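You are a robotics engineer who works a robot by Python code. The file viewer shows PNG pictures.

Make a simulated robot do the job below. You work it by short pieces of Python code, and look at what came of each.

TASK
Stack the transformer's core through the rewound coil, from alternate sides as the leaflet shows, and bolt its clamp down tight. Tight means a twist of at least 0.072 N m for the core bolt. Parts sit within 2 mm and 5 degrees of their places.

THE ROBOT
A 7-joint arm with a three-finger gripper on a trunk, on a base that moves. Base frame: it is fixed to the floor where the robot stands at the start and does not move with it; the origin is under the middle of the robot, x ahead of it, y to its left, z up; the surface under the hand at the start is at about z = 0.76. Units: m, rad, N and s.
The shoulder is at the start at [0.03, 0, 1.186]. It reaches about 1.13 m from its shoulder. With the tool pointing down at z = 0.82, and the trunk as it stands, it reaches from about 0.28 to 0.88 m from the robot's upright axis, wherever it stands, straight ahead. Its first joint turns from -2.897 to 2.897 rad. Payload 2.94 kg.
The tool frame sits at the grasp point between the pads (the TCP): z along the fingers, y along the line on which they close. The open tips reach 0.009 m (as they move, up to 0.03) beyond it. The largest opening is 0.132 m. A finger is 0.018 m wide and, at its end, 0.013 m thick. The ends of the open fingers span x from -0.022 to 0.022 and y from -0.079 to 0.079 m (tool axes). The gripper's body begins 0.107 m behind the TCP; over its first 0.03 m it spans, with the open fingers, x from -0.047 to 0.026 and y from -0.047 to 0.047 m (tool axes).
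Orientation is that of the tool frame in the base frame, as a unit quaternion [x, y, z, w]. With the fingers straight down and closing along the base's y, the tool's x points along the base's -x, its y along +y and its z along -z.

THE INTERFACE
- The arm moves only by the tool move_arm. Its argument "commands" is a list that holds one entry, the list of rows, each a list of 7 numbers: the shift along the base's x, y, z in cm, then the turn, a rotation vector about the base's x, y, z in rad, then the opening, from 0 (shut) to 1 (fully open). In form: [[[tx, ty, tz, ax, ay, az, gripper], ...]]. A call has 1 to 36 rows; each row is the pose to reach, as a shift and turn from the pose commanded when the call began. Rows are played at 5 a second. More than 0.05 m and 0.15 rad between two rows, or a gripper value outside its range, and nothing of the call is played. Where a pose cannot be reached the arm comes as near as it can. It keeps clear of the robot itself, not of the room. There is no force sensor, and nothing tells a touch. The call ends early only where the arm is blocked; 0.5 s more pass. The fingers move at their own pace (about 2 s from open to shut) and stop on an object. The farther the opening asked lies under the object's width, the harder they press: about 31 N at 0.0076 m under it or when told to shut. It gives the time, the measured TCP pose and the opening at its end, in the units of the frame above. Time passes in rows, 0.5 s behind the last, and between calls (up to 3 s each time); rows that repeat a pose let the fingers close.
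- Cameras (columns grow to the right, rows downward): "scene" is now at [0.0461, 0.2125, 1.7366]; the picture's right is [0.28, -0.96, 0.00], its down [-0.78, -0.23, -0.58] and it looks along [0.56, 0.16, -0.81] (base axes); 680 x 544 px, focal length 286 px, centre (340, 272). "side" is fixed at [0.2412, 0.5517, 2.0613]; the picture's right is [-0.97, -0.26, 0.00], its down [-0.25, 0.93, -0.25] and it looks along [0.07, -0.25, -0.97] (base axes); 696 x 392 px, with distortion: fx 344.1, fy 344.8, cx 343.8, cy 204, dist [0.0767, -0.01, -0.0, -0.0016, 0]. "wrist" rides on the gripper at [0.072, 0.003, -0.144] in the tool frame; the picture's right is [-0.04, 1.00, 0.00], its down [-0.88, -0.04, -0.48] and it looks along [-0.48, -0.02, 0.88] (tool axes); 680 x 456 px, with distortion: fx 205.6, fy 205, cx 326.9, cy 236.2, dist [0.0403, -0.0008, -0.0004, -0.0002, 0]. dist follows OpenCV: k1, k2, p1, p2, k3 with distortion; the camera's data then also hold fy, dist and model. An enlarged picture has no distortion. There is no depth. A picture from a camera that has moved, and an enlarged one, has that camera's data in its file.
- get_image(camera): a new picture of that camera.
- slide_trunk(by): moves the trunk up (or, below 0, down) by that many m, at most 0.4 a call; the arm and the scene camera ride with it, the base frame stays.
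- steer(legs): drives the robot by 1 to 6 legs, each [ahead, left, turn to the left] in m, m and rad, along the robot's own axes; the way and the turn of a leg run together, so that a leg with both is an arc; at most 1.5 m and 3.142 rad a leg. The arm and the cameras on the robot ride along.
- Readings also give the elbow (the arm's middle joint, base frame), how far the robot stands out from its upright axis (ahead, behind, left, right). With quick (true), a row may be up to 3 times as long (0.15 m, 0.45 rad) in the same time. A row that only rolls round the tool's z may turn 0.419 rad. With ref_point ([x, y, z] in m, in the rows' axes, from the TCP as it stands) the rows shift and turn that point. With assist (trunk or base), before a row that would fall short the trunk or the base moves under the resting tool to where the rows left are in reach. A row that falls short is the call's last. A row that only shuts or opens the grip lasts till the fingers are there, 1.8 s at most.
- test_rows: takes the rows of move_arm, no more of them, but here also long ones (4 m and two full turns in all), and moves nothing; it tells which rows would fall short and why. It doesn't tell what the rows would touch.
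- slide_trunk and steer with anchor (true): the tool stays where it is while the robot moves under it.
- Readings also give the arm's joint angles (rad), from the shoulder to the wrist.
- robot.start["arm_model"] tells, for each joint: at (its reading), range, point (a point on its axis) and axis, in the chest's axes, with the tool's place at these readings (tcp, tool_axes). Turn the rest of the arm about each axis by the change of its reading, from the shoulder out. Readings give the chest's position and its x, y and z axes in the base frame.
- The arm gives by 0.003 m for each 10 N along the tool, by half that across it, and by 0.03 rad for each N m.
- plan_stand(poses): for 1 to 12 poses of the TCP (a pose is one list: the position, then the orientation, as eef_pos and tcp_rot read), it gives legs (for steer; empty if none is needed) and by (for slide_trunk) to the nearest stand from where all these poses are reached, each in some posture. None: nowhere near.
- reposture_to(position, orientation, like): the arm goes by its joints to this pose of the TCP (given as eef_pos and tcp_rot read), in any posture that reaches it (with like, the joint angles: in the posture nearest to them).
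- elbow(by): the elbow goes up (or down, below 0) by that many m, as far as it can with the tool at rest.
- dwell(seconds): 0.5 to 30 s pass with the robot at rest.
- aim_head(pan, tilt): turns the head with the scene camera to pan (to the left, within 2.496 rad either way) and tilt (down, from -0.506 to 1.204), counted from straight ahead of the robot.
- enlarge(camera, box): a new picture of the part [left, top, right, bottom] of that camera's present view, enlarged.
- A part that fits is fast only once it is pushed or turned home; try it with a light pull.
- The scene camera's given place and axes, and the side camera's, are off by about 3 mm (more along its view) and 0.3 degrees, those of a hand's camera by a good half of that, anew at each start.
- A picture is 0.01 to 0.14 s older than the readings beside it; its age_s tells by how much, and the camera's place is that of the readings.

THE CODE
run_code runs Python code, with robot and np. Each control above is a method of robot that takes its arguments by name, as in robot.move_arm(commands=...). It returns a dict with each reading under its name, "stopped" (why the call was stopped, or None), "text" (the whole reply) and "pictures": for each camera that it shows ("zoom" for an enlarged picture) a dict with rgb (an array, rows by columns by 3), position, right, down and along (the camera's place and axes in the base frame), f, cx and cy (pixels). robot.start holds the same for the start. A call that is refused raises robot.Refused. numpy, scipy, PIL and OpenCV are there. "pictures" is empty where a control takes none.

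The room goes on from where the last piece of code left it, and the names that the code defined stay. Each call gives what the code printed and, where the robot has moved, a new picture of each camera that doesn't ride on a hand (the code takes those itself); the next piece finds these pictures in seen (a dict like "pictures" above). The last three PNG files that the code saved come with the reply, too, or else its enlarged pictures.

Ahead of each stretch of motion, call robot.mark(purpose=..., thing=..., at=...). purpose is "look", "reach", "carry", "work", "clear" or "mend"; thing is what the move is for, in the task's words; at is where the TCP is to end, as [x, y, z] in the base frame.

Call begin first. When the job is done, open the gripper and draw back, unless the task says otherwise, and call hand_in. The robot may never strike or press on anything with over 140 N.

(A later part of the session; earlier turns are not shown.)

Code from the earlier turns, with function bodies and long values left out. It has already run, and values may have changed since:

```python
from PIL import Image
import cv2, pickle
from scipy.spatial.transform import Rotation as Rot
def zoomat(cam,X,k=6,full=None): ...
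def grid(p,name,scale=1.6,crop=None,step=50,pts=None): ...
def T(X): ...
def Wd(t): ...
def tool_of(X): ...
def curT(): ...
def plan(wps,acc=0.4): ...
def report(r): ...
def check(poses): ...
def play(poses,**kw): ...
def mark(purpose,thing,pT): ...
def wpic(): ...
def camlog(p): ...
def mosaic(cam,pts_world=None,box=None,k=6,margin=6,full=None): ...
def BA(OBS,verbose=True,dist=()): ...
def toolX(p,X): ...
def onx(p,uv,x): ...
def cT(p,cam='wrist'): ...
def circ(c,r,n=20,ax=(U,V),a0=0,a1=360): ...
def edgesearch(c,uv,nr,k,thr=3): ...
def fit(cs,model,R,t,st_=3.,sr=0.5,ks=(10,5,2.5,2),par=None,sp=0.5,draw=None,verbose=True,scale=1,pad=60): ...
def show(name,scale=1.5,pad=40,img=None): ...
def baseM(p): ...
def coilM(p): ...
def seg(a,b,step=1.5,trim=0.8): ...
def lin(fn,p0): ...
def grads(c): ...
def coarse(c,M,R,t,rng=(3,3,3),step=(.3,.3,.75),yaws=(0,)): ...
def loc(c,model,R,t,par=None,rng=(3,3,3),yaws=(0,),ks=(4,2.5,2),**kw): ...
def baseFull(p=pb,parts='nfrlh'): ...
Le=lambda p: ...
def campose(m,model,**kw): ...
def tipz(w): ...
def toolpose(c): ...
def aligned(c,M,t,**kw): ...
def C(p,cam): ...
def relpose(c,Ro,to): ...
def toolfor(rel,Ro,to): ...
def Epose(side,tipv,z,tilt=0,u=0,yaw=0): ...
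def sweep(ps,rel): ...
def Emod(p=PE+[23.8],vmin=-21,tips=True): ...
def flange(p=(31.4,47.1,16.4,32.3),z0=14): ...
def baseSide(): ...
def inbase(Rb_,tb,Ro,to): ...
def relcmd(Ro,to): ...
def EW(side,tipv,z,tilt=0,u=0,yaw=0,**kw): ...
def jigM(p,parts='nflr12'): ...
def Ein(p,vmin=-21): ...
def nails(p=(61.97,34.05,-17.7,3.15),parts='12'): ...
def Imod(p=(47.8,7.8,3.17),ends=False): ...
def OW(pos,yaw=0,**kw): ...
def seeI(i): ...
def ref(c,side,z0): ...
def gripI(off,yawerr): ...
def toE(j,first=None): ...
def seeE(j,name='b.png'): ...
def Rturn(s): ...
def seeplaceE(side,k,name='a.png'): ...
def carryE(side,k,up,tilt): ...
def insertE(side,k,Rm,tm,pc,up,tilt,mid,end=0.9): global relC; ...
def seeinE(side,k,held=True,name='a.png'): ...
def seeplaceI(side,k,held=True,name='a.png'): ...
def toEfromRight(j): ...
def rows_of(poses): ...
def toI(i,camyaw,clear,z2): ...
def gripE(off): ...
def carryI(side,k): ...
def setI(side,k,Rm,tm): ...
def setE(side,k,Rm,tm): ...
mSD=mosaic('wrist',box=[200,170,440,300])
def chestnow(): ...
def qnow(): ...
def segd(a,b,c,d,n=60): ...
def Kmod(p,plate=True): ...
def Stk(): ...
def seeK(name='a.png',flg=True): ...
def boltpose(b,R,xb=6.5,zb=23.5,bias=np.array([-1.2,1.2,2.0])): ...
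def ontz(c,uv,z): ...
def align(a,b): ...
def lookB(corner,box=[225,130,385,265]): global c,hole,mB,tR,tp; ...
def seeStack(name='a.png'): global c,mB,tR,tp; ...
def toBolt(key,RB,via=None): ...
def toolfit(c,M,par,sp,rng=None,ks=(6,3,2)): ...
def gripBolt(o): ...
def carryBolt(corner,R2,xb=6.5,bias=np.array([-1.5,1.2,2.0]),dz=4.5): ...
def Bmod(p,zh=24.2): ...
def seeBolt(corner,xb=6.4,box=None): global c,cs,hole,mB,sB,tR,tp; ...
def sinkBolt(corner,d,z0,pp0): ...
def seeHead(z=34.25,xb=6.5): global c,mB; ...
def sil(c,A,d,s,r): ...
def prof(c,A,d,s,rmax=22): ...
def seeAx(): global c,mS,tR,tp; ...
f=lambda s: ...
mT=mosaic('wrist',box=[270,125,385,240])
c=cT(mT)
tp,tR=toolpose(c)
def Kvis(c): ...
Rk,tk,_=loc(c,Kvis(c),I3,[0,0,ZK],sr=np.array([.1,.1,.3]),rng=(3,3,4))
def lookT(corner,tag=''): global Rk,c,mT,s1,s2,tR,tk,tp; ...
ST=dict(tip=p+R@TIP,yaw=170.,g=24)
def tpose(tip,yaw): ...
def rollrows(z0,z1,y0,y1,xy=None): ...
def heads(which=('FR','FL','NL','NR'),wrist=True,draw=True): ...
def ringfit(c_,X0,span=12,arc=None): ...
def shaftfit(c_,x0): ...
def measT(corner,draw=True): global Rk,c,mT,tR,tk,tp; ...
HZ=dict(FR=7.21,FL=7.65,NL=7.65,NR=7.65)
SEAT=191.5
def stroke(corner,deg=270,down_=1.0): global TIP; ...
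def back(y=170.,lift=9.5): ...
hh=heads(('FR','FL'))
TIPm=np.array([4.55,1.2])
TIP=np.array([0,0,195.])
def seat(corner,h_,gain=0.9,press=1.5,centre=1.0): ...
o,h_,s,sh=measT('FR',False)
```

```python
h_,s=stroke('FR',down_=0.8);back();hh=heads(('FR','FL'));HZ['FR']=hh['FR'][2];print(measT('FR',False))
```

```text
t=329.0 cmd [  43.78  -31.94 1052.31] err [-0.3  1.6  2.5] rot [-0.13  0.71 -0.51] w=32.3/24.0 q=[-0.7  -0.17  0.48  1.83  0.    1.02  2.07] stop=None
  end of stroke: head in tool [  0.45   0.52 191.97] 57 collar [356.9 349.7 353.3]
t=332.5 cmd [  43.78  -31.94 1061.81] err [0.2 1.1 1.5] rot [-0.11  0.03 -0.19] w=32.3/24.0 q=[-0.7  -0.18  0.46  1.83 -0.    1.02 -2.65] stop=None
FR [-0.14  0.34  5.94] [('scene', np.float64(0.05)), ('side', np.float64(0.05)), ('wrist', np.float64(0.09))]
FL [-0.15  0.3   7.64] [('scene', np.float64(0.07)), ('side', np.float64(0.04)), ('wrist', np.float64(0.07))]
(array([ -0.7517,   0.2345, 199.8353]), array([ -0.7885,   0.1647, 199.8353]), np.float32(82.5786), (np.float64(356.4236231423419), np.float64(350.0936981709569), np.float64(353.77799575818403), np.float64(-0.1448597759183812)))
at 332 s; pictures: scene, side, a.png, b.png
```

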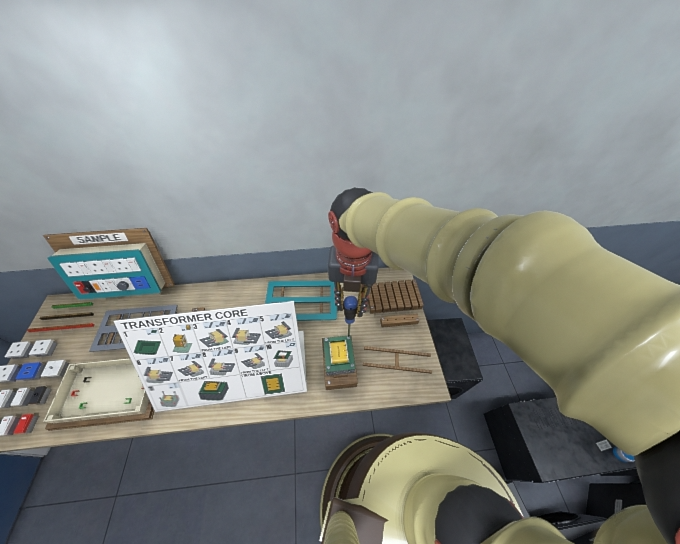

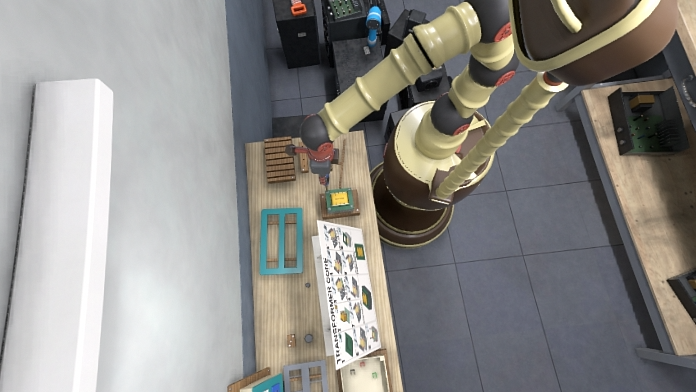

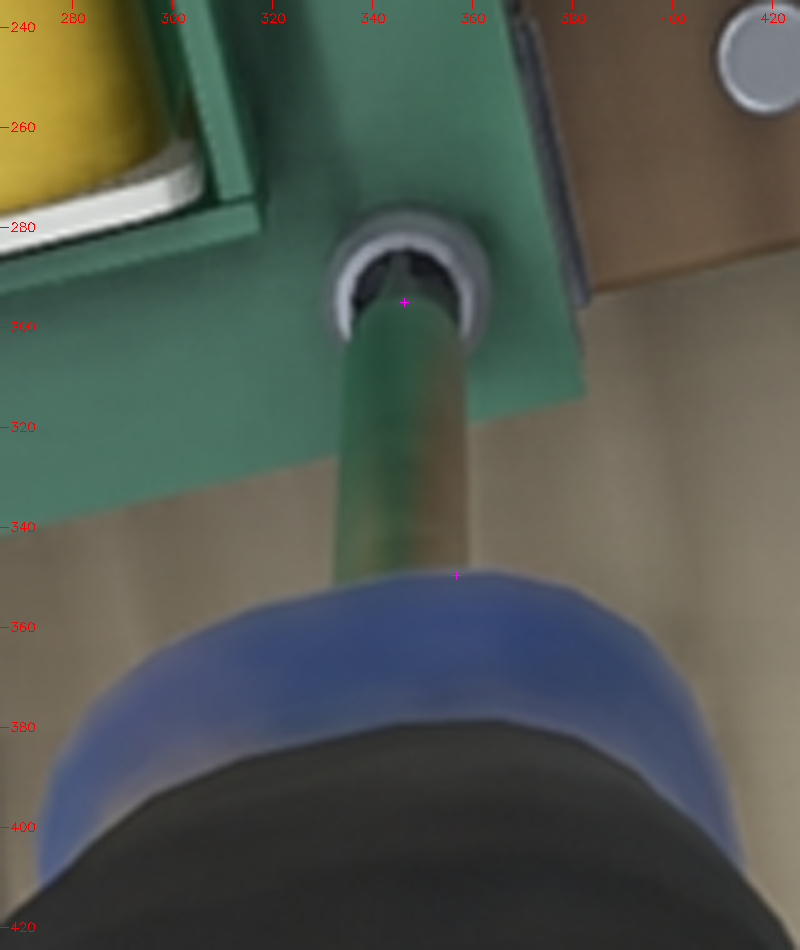

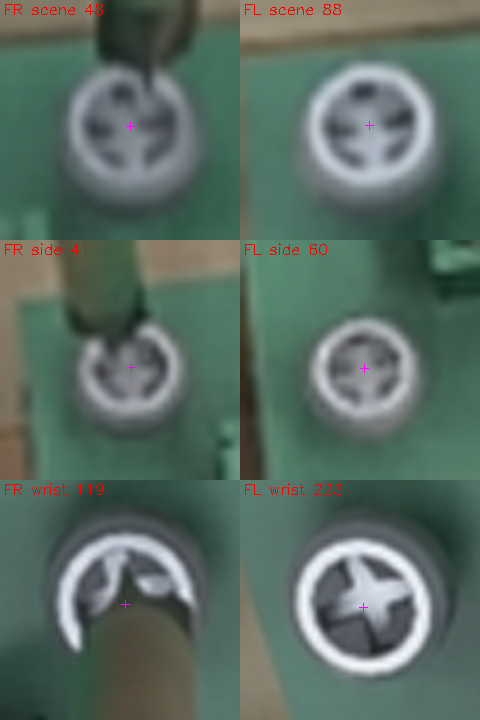

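```python
def holeang():
    "roll of the handle in the hand, from its hang hole"
    G=c['blur'];sub=G[470:545,250:440];b=sub[...,2];m=(b<np.percentile(b[25:,:],60)*0.62)&(sub[...,2]>sub[...,1]+6)
    return sub
def tipm(sh): x=2.3+(351.5-sh[2])/2.28;return np.array([x,0.55+(x-1.3)*.18])
def view(name='a.png'):
    Image.fromarray(np.hstack([grid(mT,None,5,crop=(296,245,396,345),step=20),grid(mT,None,500/240,crop=(190,330,500,570),step=50)[:500]])).save(name)
def cycle(corner,y1=170.,goback=True,deg=270,press=1.5):
    global TIPm
    o,h_,s,sh=measT(corner,False);TIPm=tipm(sh);print('before: head',o.round(2),'tip',TIPm.round(2))
    play(seat(corner,o,gain=0.8,press=press,centre=0.9 if TIPm[0]>1.8 or TIPm[0]<-1 else 0))
    o,h_,s,sh=measT(corner,False);print('  seated: head',o.round(2),'tip',tipm(sh).round(2));view('c.png')
    assert o[2]<193.0 and np.linalg.norm(o[:2]-tipm(sh))<1.6,'not seated'
    stroke(corner,deg,0.7);view()
    if goback:
        back(y1);hh=heads((corner,));HZ[corner]=hh[corner][2]
cycle('FR')
```

```text
before: head [ -0.76   0.23 199.84] tip [1.31 0.55]
t=333.6 cmd [  42.2   -31.41 1051.96] err [-0.3  0.6  3.3] rot [-0.03 -0.11 -0.3 ] w=32.3/24.0 q=[-0.7  -0.18  0.47  1.84 -0.    1.   -2.65] stop=None
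  seated: head [  0.22   0.8  191.39] tip [1.05 0.5 ]
t=336.7 cmd [  42.2   -31.41 1051.26] err [0.  1.8 1.6] rot [-0.32  0.35 -0.19] w=32.3/24.0 q=[-0.7  -0.17  0.47  1.84 -0.    1.01  2.06] stop=None
  end of stroke: head in tool [  0.41   0.54 192.  ] 61 collar [357.  349.6 353.2]
t=340.2 cmd [  42.2   -31.41 1060.76] err [0.1 0.8 0.9] rot [0.   0.   0.05] w=32.3/24.0 q=[-0.7  -0.18  0.46  1.84  0.    1.02 -2.65] stop=None
FR [-0.1   0.29  5.05] [('scene', np.float64(0.09)), ('side', np.float64(0.06)), ('wrist', np.float64(0.13))]
at 340 s; pictures: scene, side, c.png, a.png, b.png
```

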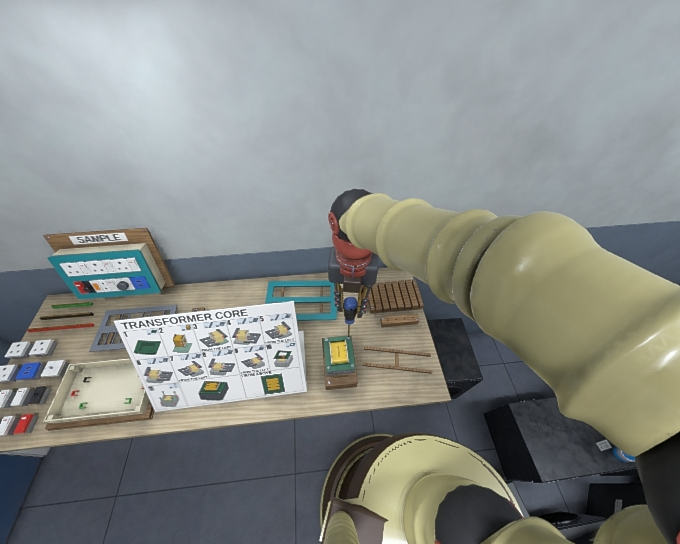

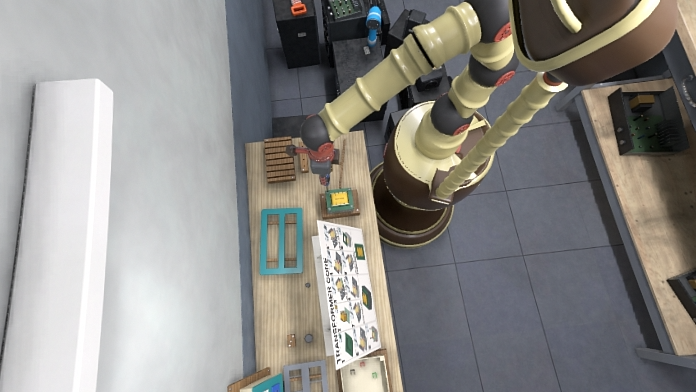

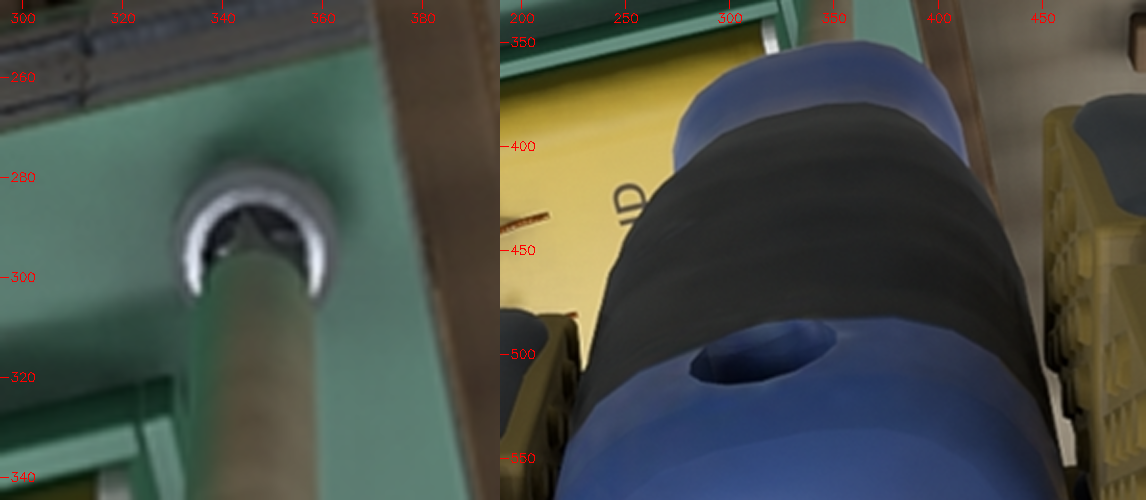

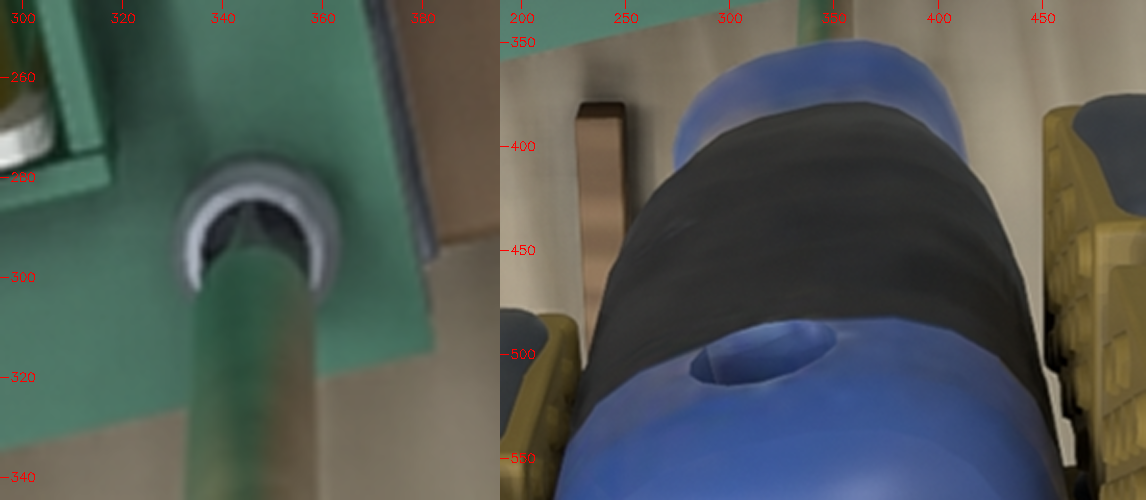

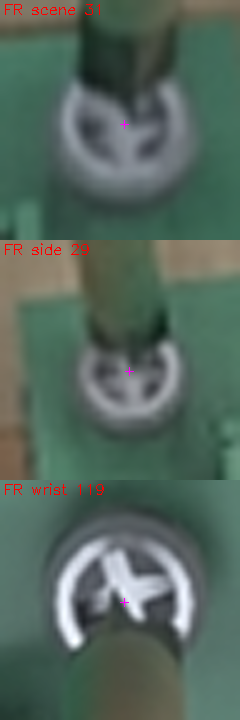

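```python
HZ['FR']=5.2
def handle_px():
    G=c['blur'];sub=G[478:530,255:430];ref_=np.median(sub[-8:,:,2]);m=(sub[...,2]<0.72*ref_)&(sub[...,2]>sub[...,0]+12);ys,xs=np.nonzero(m)
    return (round(xs.mean()+255,1),round(ys.mean()+478,1),len(xs)) if len(xs) else None
def state(corner):
    o,h_,s,sh=measT(corner,False);p,R=curT()
    yawerr=Rot.from_matrix(Rk.T@tR@R.T).as_rotvec(degrees=True)[2]
    print(f"   yaw {ST['yaw']:.0f} head {o.round(2)} tip {tipm(sh).round(2)} hand-vs-clamp yaw err {yawerr:.2f} hole {handle_px()}");return o,yawerr
o,h_,s,sh=measT('FR',False);TIPm=tipm(sh);print(o,TIPm)
play(seat('FR',o,gain=0.8,press=3.2,centre=0));o,ye=state('FR');assert o[2]<193
tiles=[]
def step(corner,deg,dz=None):
    z=ST['tip'][2];y=ST['yaw'];dz=deg/360*.8 if dz is None else dz;play(rollrows(z,z-dz,y,y-deg));ST['tip'][2]=z-dz;ST['yaw']=y-deg;r=state(corner)
    tiles.append(np.vstack([grid(mT,None,3.5,crop=(306,255,386,335),step=1000),cv2.resize(mT['rgb'][440:560,220:470],(280,134))]));Image.fromarray(np.hstack(tiles[-6:])).save('a.png');return r
for i in range(3):
    o,ye=step('FR',45)
    if o[2]>193 or abs(ye)>0.8: break
```

```text
[  0.6419   0.7181 199.3765] [1.3009 0.5502]
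t=341.2 cmd [  41.65  -31.45 1049.69] err [-1.   0.8  5.1] rot [-0.03 -0.11 -0.3 ] w=32.3/24.0 q=[-0.7  -0.18  0.47  1.85 -0.    1.   -2.65] stop=None
   yaw 170 head [  0.36   0.77 191.63] tip [1.28 0.55] hand-vs-clamp yaw err -0.53 hole (np.float64(348.9), np.float64(503.7), 1782)
t=342.2 cmd [  41.65  -31.45 1049.59] err [0.6 0.2 4.1] rot [ 0.02 -0.16  0.11] w=32.3/24.0 q=[-0.7  -0.18  0.47  1.84  0.    1.   -1.87] stop=None
   yaw 125 head [  0.48   0.47 190.92] tip [1.46 0.58] hand-vs-clamp yaw err -0.10 hole (np.float64(369.2), np.float64(505.3), 2066)
t=343.3 cmd [  41.65  -31.45 1049.49] err [-0.4  1.   4.2] rot [-0.2  -0.11  0.13] w=32.3/24.0 q=[-0.7  -0.18  0.47  1.84 -0.    1.   -1.08] stop=None
   yaw 80 head [  0.64   0.72 192.  ] tip [2.15 0.7 ] hand-vs-clamp yaw err -0.19 hole (np.float64(324.1), np.float64(498.4), 1497)
t=344.3 cmd [  41.65  -31.45 1049.39] err [-0.3  0.8  4.2] rot [-0.21 -0.14  0.01] w=32.3/24.0 q=[-0.7  -0.18  0.47  1.84 -0.01  1.   -0.29] stop=None
   yaw 35 head [  1.25   0.87 191.74] tip [2.61 0.79] hand-vs-clamp yaw err -0.23 hole (np.float64(349.4), np.float64(503.5), 1686)
at 344 s; pictures: scene, side, a.png
```

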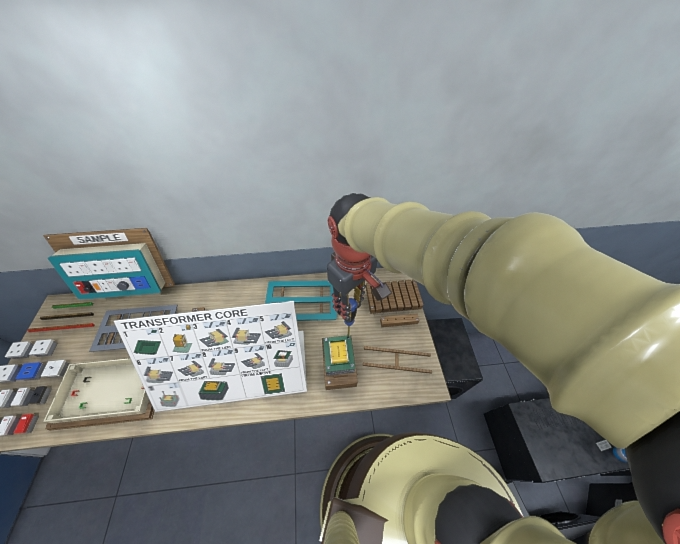

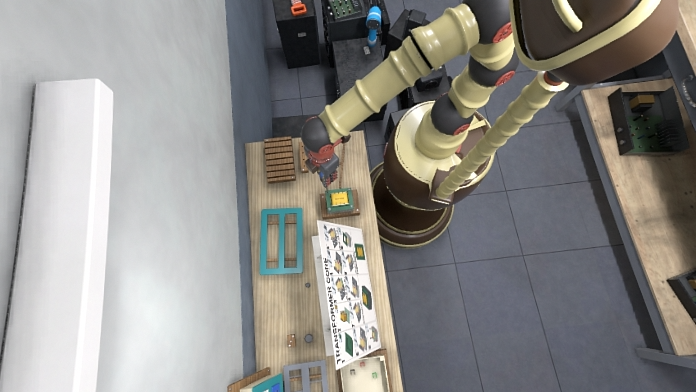

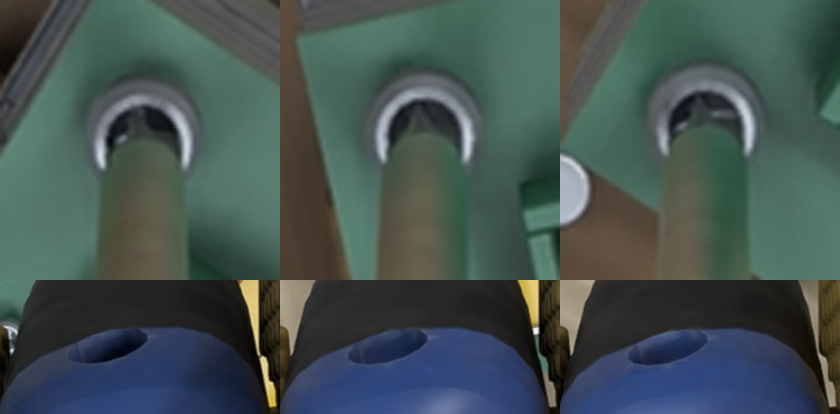

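```python
for i in range(3):
    o,ye=step('FR',45)
    if o[2]>193 or abs(ye)>0.8: break
view('b.png')
```

```text
t=345.2 cmd [  41.65  -31.45 1049.29] err [-0.5  0.7  4.2] rot [-0.43 -0.24  0.05] w=32.3/24.0 q=[-0.7  -0.17  0.47  1.84 -0.01  1.    0.5 ] stop=None
   yaw -10 head [  1.28   0.8  192.14] tip [2.47 0.76] hand-vs-clamp yaw err -0.24 hole (np.float64(327.3), np.float64(500.9), 911)
t=346.2 cmd [  41.65  -31.45 1049.19] err [-0.6 -0.2  4.4] rot [-0.27  0.21  0.14] w=32.3/24.0 q=[-0.7  -0.17  0.47  1.84 -0.    1.    1.27] stop=None
   yaw -55 head [  0.5    0.53 192.16] tip [1.61 0.61] hand-vs-clamp yaw err -0.20 hole (np.float64(352.7), np.float64(502.8), 1268)
t=347.2 cmd [  41.65  -31.45 1049.09] err [-0.7  0.3  4.4] rot [-0.11  0.2   0.13] w=32.3/24.0 q=[-0.7  -0.17  0.47  1.84  0.    1.    2.06] stop=None
   yaw -100 head [  0.22   0.46 191.91] tip [1.57 0.6 ] hand-vs-clamp yaw err -0.25 hole (np.float64(342.3), np.float64(501.6), 1160)
at 347 s; pictures: scene, side, a.png, b.png
```

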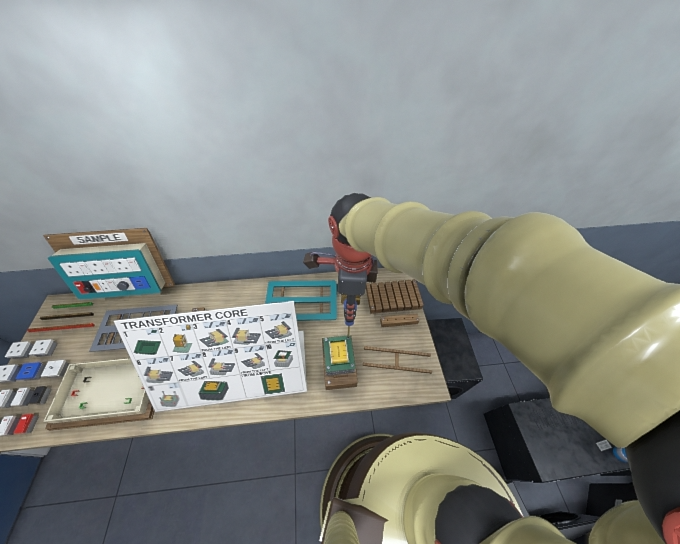

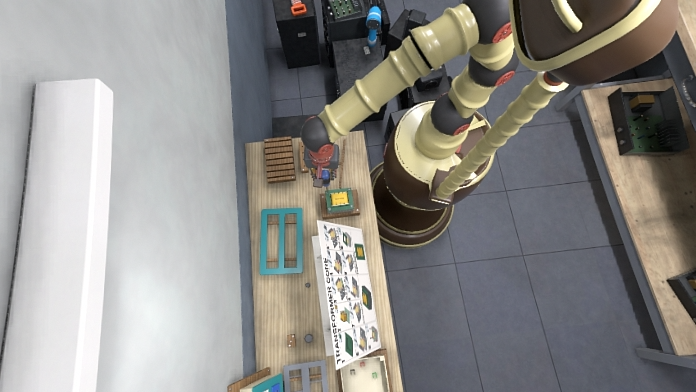

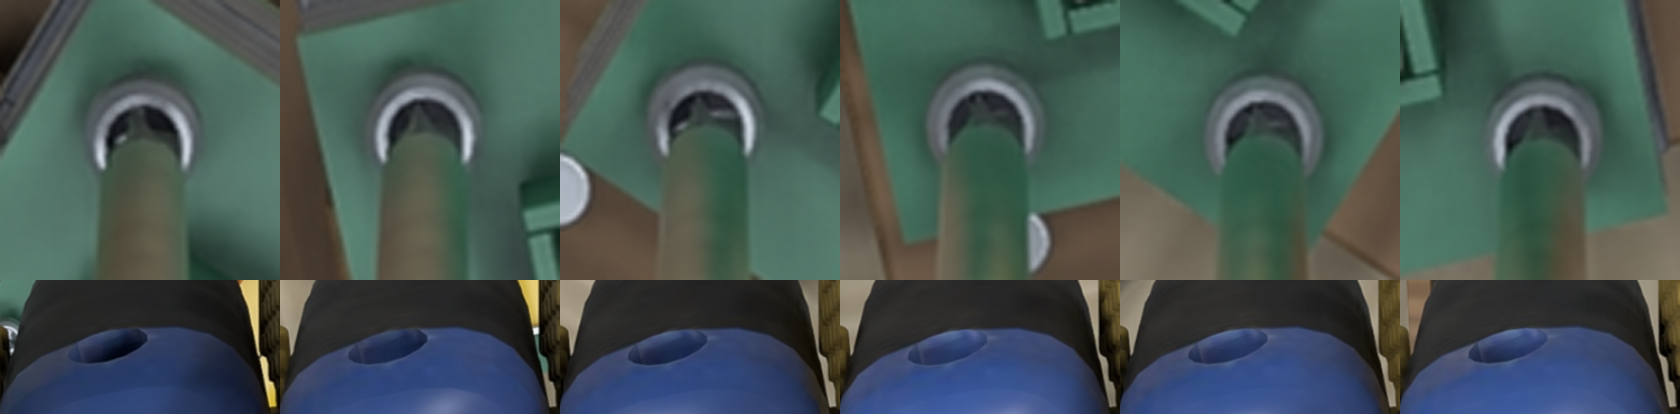

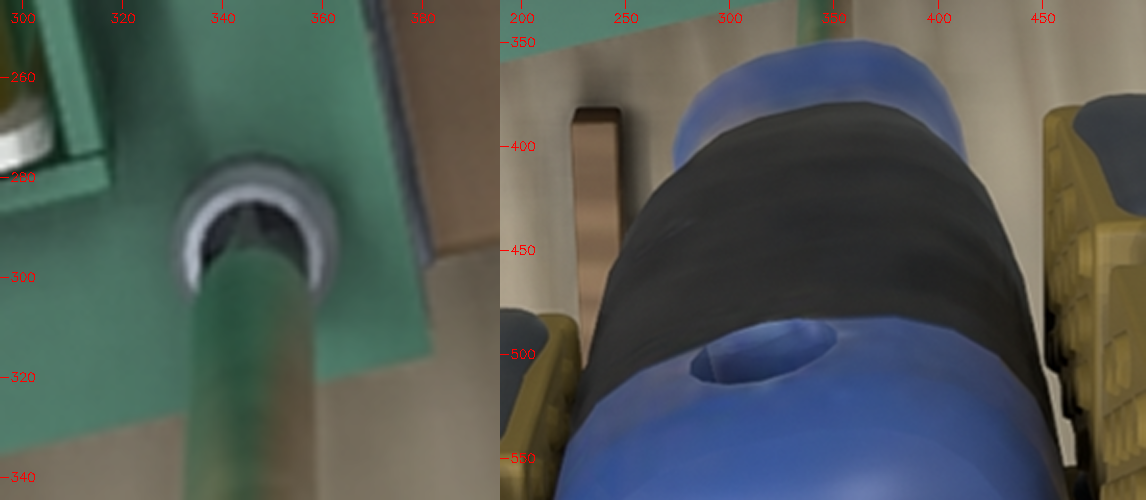

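```python
back(170.,lift=12.5);hh=heads(('FR','FL'));o,h_,s,sh=measT('FR');print(o)
s1=zoomat('scene',Wd([40,-32,862]));grid(s1,'c.png',10,crop=(305,240,385,305),step=10)
```

```text
t=350.8 cmd [  41.65  -31.45 1061.59] err [-0.6  0.3  1.3] rot [-0.05  0.25 -0.19] w=32.3/24.0 q=[-0.7  -0.18  0.45  1.84  0.    1.02 -2.65] stop=None
FR [-0.11  0.31  4.42] [('scene', np.float64(0.04)), ('side', np.float64(0.07)), ('wrist', np.float64(0.09))]
FL [-0.18  0.29  7.57] [('scene', np.float64(0.07)), ('side', np.float64(0.0)), ('wrist', np.float64(0.07))]
[  2.0539   0.2288 200.0331]
at 351 s; pictures: scene, side, b.png, a.png, c.png
```

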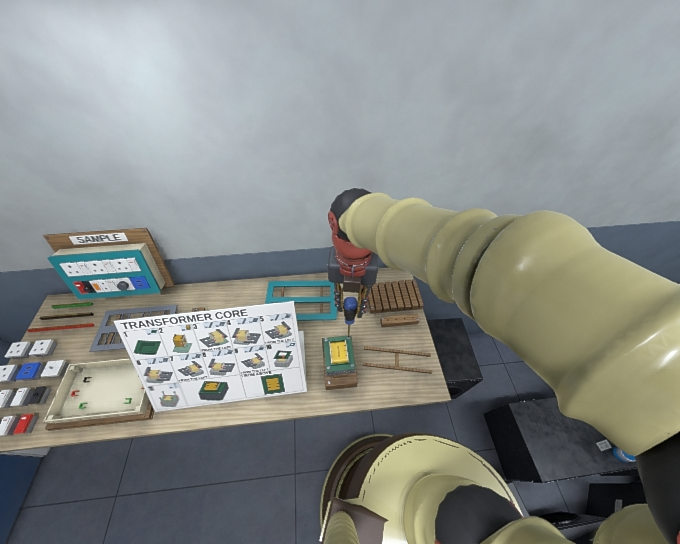

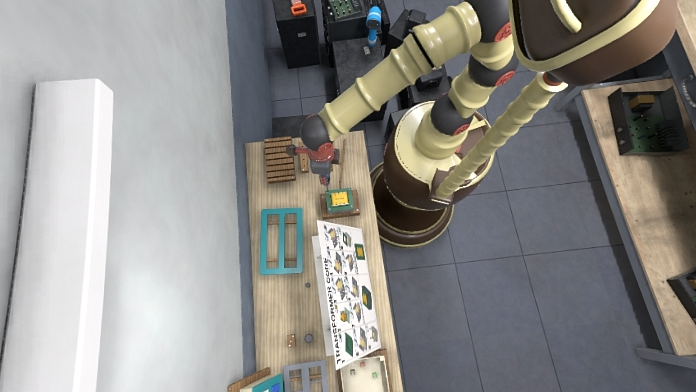

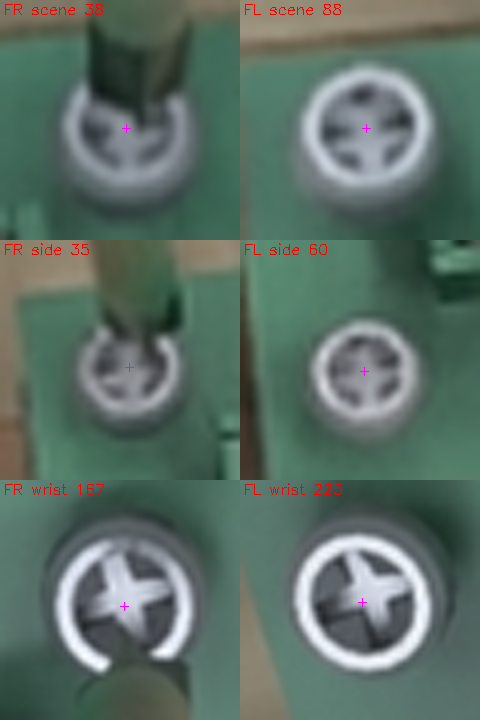

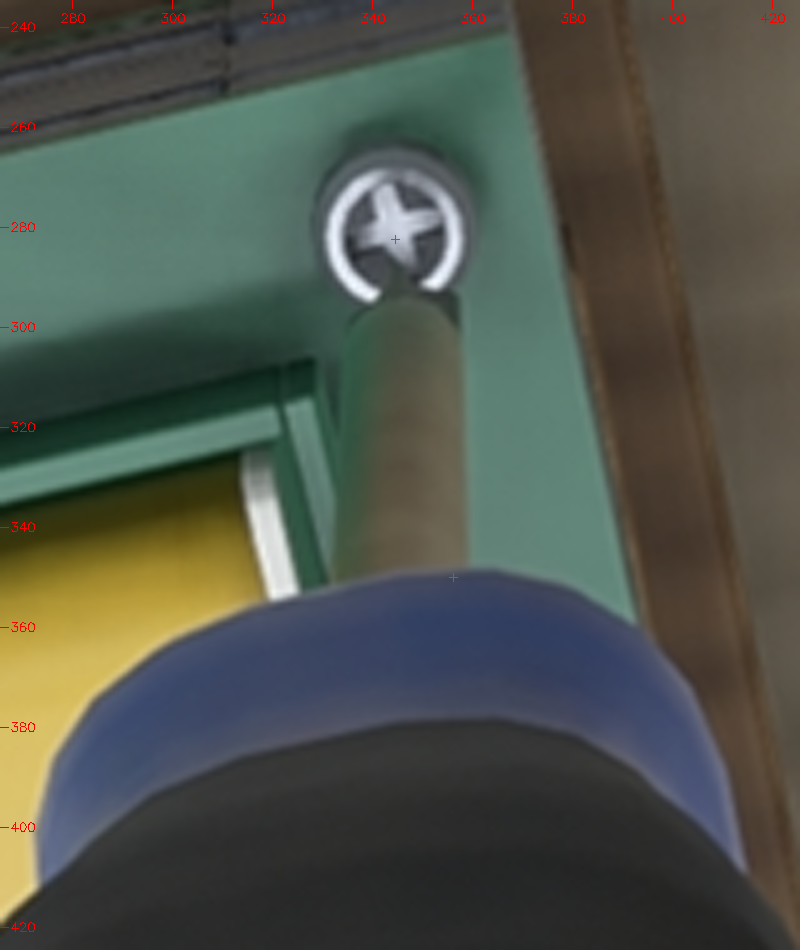

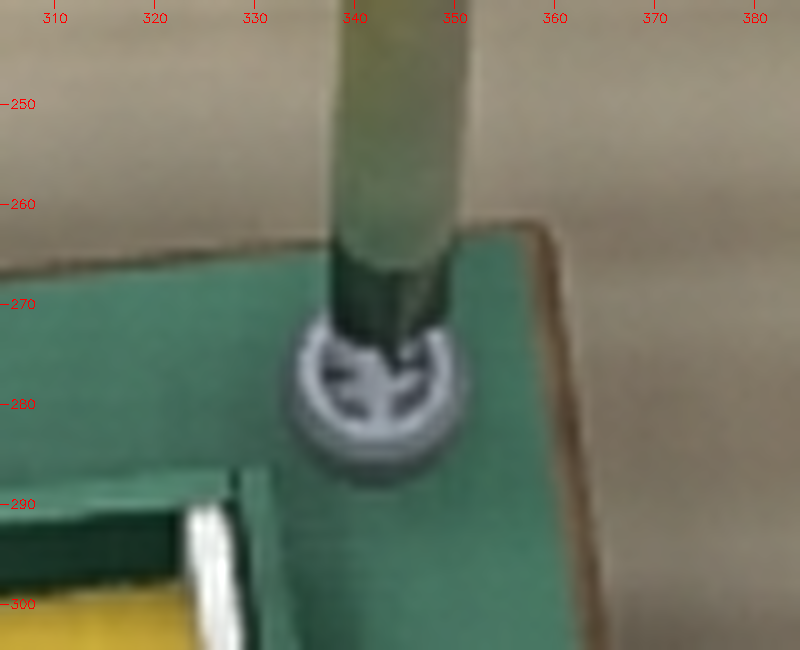

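```python
HZ['FR']=4.5;tiles=[]
o,h_,s,sh=measT('FR',False);TIPm=tipm(sh);print(o,TIPm)
play(seat('FR',o,gain=0.8,press=3.2,centre=0));o,ye=state('FR');assert o[2]<193
for i in range(3):
    o,ye=step('FR',60)
    if o[2]>193 or abs(ye+.2)>0.45: break
view('b.png')
```

```text
[  2.0561   0.2303 200.7333] [1.357  0.5603]
t=351.9 cmd [  42.25  -31.28 1049.15] err [-0.6  1.5  4.3] rot [ 0.06  0.22 -0.3 ] w=32.3/24.0 q=[-0.7  -0.17  0.46  1.84  0.    1.   -2.65] stop=None
   yaw 170 head [  0.88   0.92 191.51] tip [1.76 0.63] hand-vs-clamp yaw err -0.73 hole (np.float64(349.7), np.float64(504.0), 1795)
t=353.1 cmd [  42.25  -31.28 1049.02] err [-0.3  1.2  4.3] rot [-0.16  0.    0.08] w=32.3/24.0 q=[-0.7  -0.17  0.46  1.84 -0.    1.   -1.61] stop=None
   yaw 110 head [  0.4    0.66 191.88] tip [1.77 0.63] hand-vs-clamp yaw err -0.18 hole (np.float64(350.5), np.float64(500.6), 1526)
t=354.4 cmd [  42.25  -31.28 1048.89] err [-0.5  1.5  4.3] rot [-0.36  0.03 -0.1 ] w=32.3/24.0 q=[-0.7  -0.17  0.46  1.84 -0.01  1.   -0.55] stop=None
   yaw 50 head [  0.66   0.76 192.04] tip [2.17 0.71] hand-vs-clamp yaw err -0.38 hole (np.float64(329.5), np.float64(499.5), 1541)
t=355.7 cmd [  42.25  -31.28 1048.75] err [-0.8  1.3  4.3] rot [-0.58  0.05 -0.06] w=32.3/24.0 q=[-0.7  -0.17  0.46  1.84 -0.01  1.    0.5 ] stop=None
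   yaw -10 head [  0.74   0.68 192.11] tip [2.08 0.69] hand-vs-clamp yaw err -0.56 hole (np.float64(325.7), np.float64(499.7), 917)
at 356 s; pictures: scene, side, a.png, b.png
```

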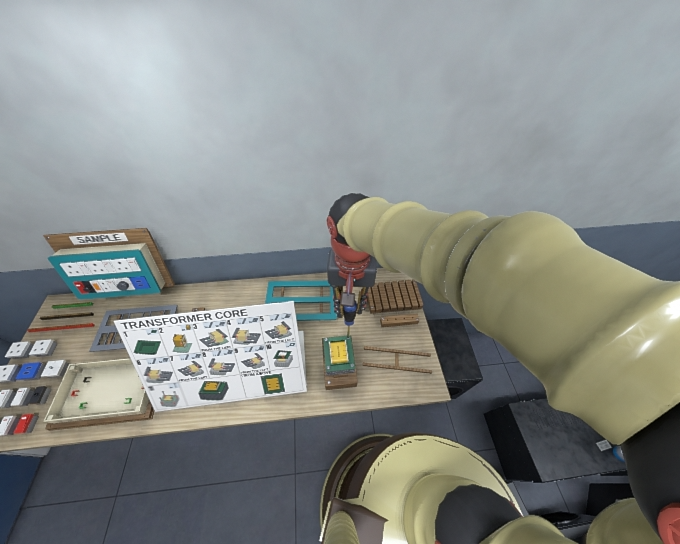

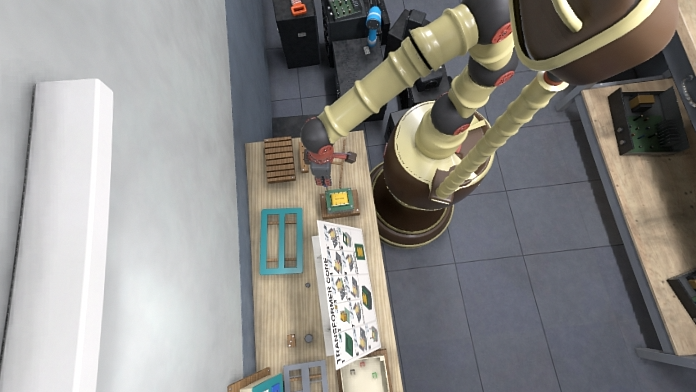

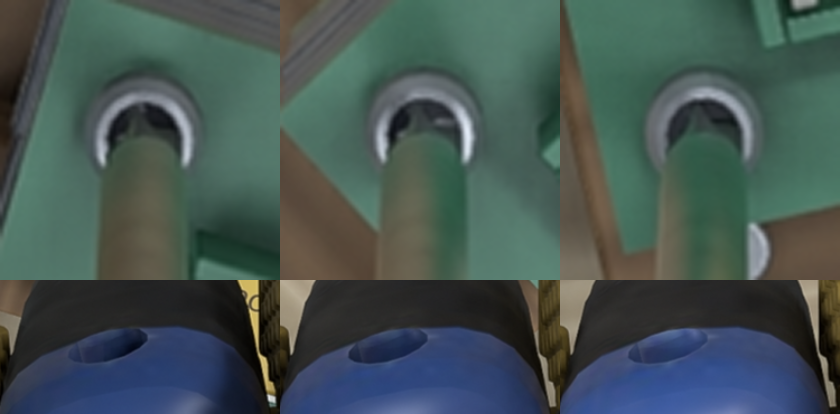

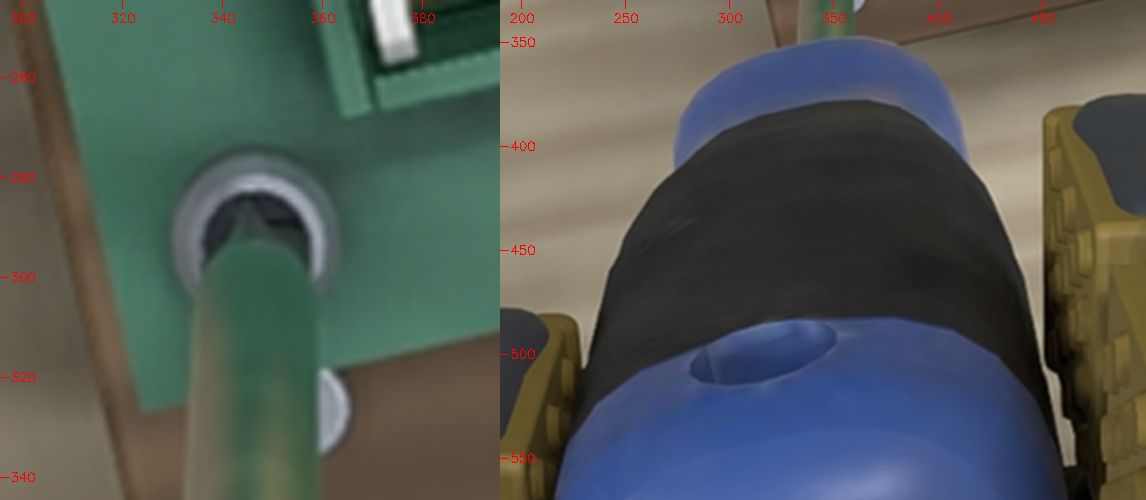

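```python
for i in range(2):
    o,ye=step('FR',45)
    if o[2]>193 or ye>0.25: break
view('b.png')
```

```text
t=356.7 cmd [  42.25  -31.28 1048.65] err [-0.7  0.8  5.8] rot [-0.36  0.29 -0.11] w=32.3/24.0 q=[-0.7  -0.16  0.46  1.84 -0.    1.01  1.28] stop=None
   yaw -55 head [  0.41   0.52 192.12] tip [1.58 0.6 ] hand-vs-clamp yaw err -0.48 hole (np.float64(353.5), np.float64(502.5), 1300)
t=357.6 cmd [  42.25  -31.28 1048.55] err [-0.7  1.2  5.8] rot [-0.22  0.4   0.06] w=32.3/24.0 q=[-0.7  -0.16  0.46  1.84 -0.    1.    2.06] stop=None
   yaw -100 head [  0.07   0.37 192.17] tip [1.51 0.59] hand-vs-clamp yaw err -0.31 hole (np.float64(342.0), np.float64(501.3), 1178)
at 358 s; pictures: scene, side, a.png, b.png
```

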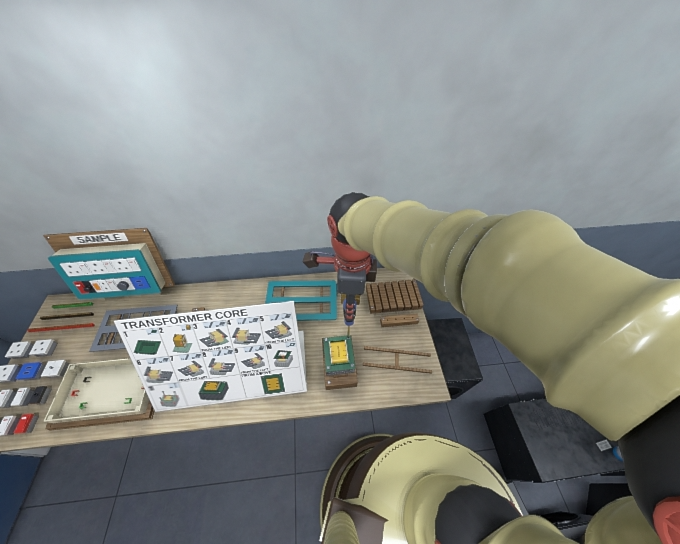

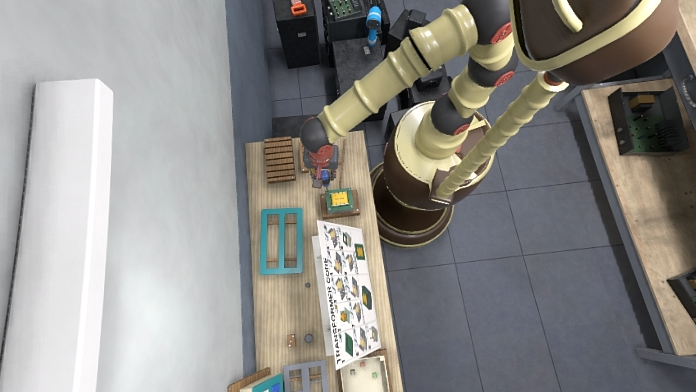

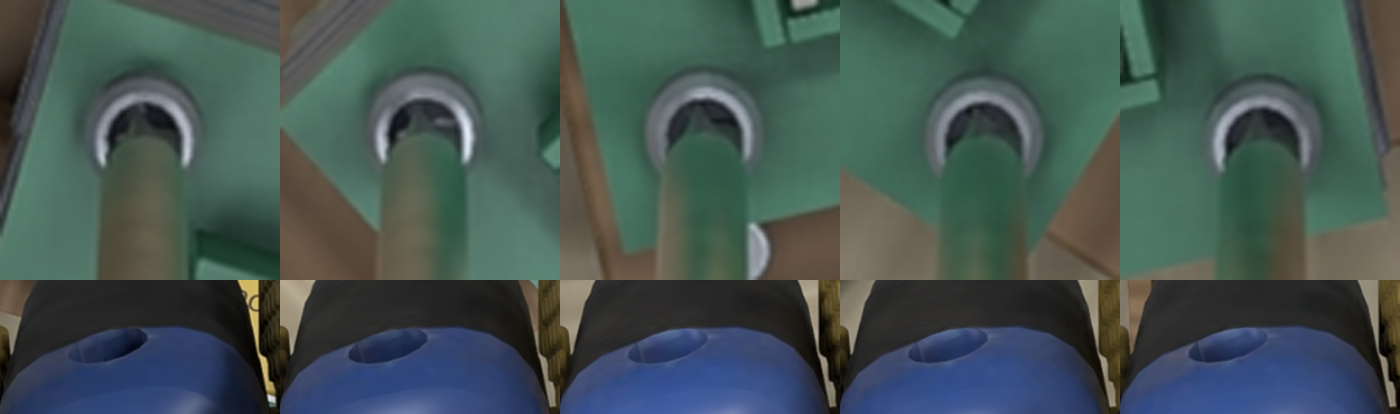

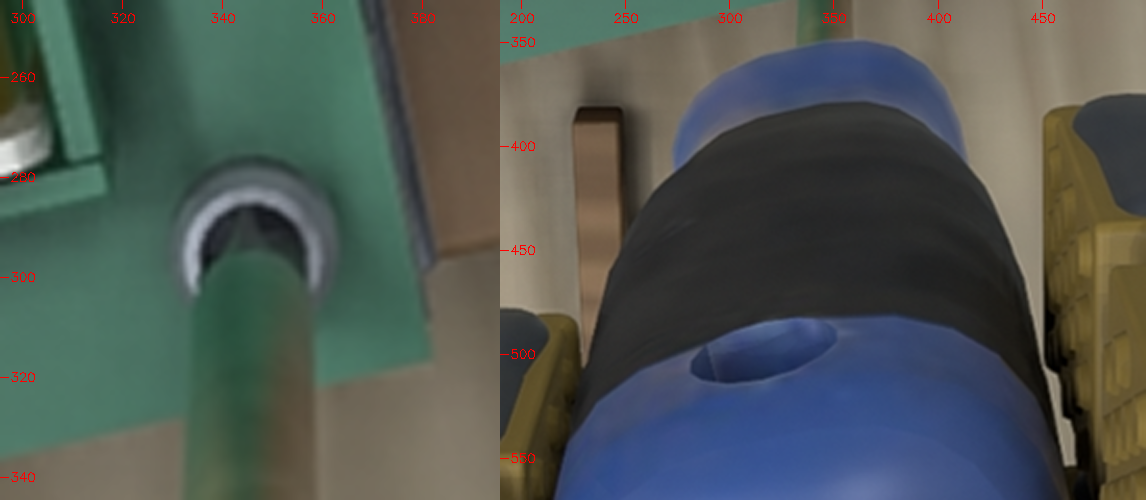

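```python
back(170.,lift=13.5);hh=heads(('FR','FL'));o,h_,s,sh=measT('FR');print(o)
grid(mSD,'c.png',7,crop=(20,280,220,460),step=20)
```

```text
t=361.1 cmd [  42.25  -31.28 1062.05] err [0.6 0.7 0.6] rot [-0.19  0.17 -0.07] w=32.3/24.0 q=[-0.7  -0.17  0.45  1.84  0.    1.03 -2.65] stop=None
FR [-0.08  0.29  3.99] [('scene', np.float64(0.08)), ('side', np.float64(0.02)), ('wrist', np.float64(0.09))]
FL [-0.16  0.27  7.65] [('scene', np.float64(0.05)), ('side', np.float64(0.05)), ('wrist', np.float64(0.06))]
[  1.1822   0.0538 201.8565]
at 361 s; pictures: scene, side, b.png, a.png, c.png
```

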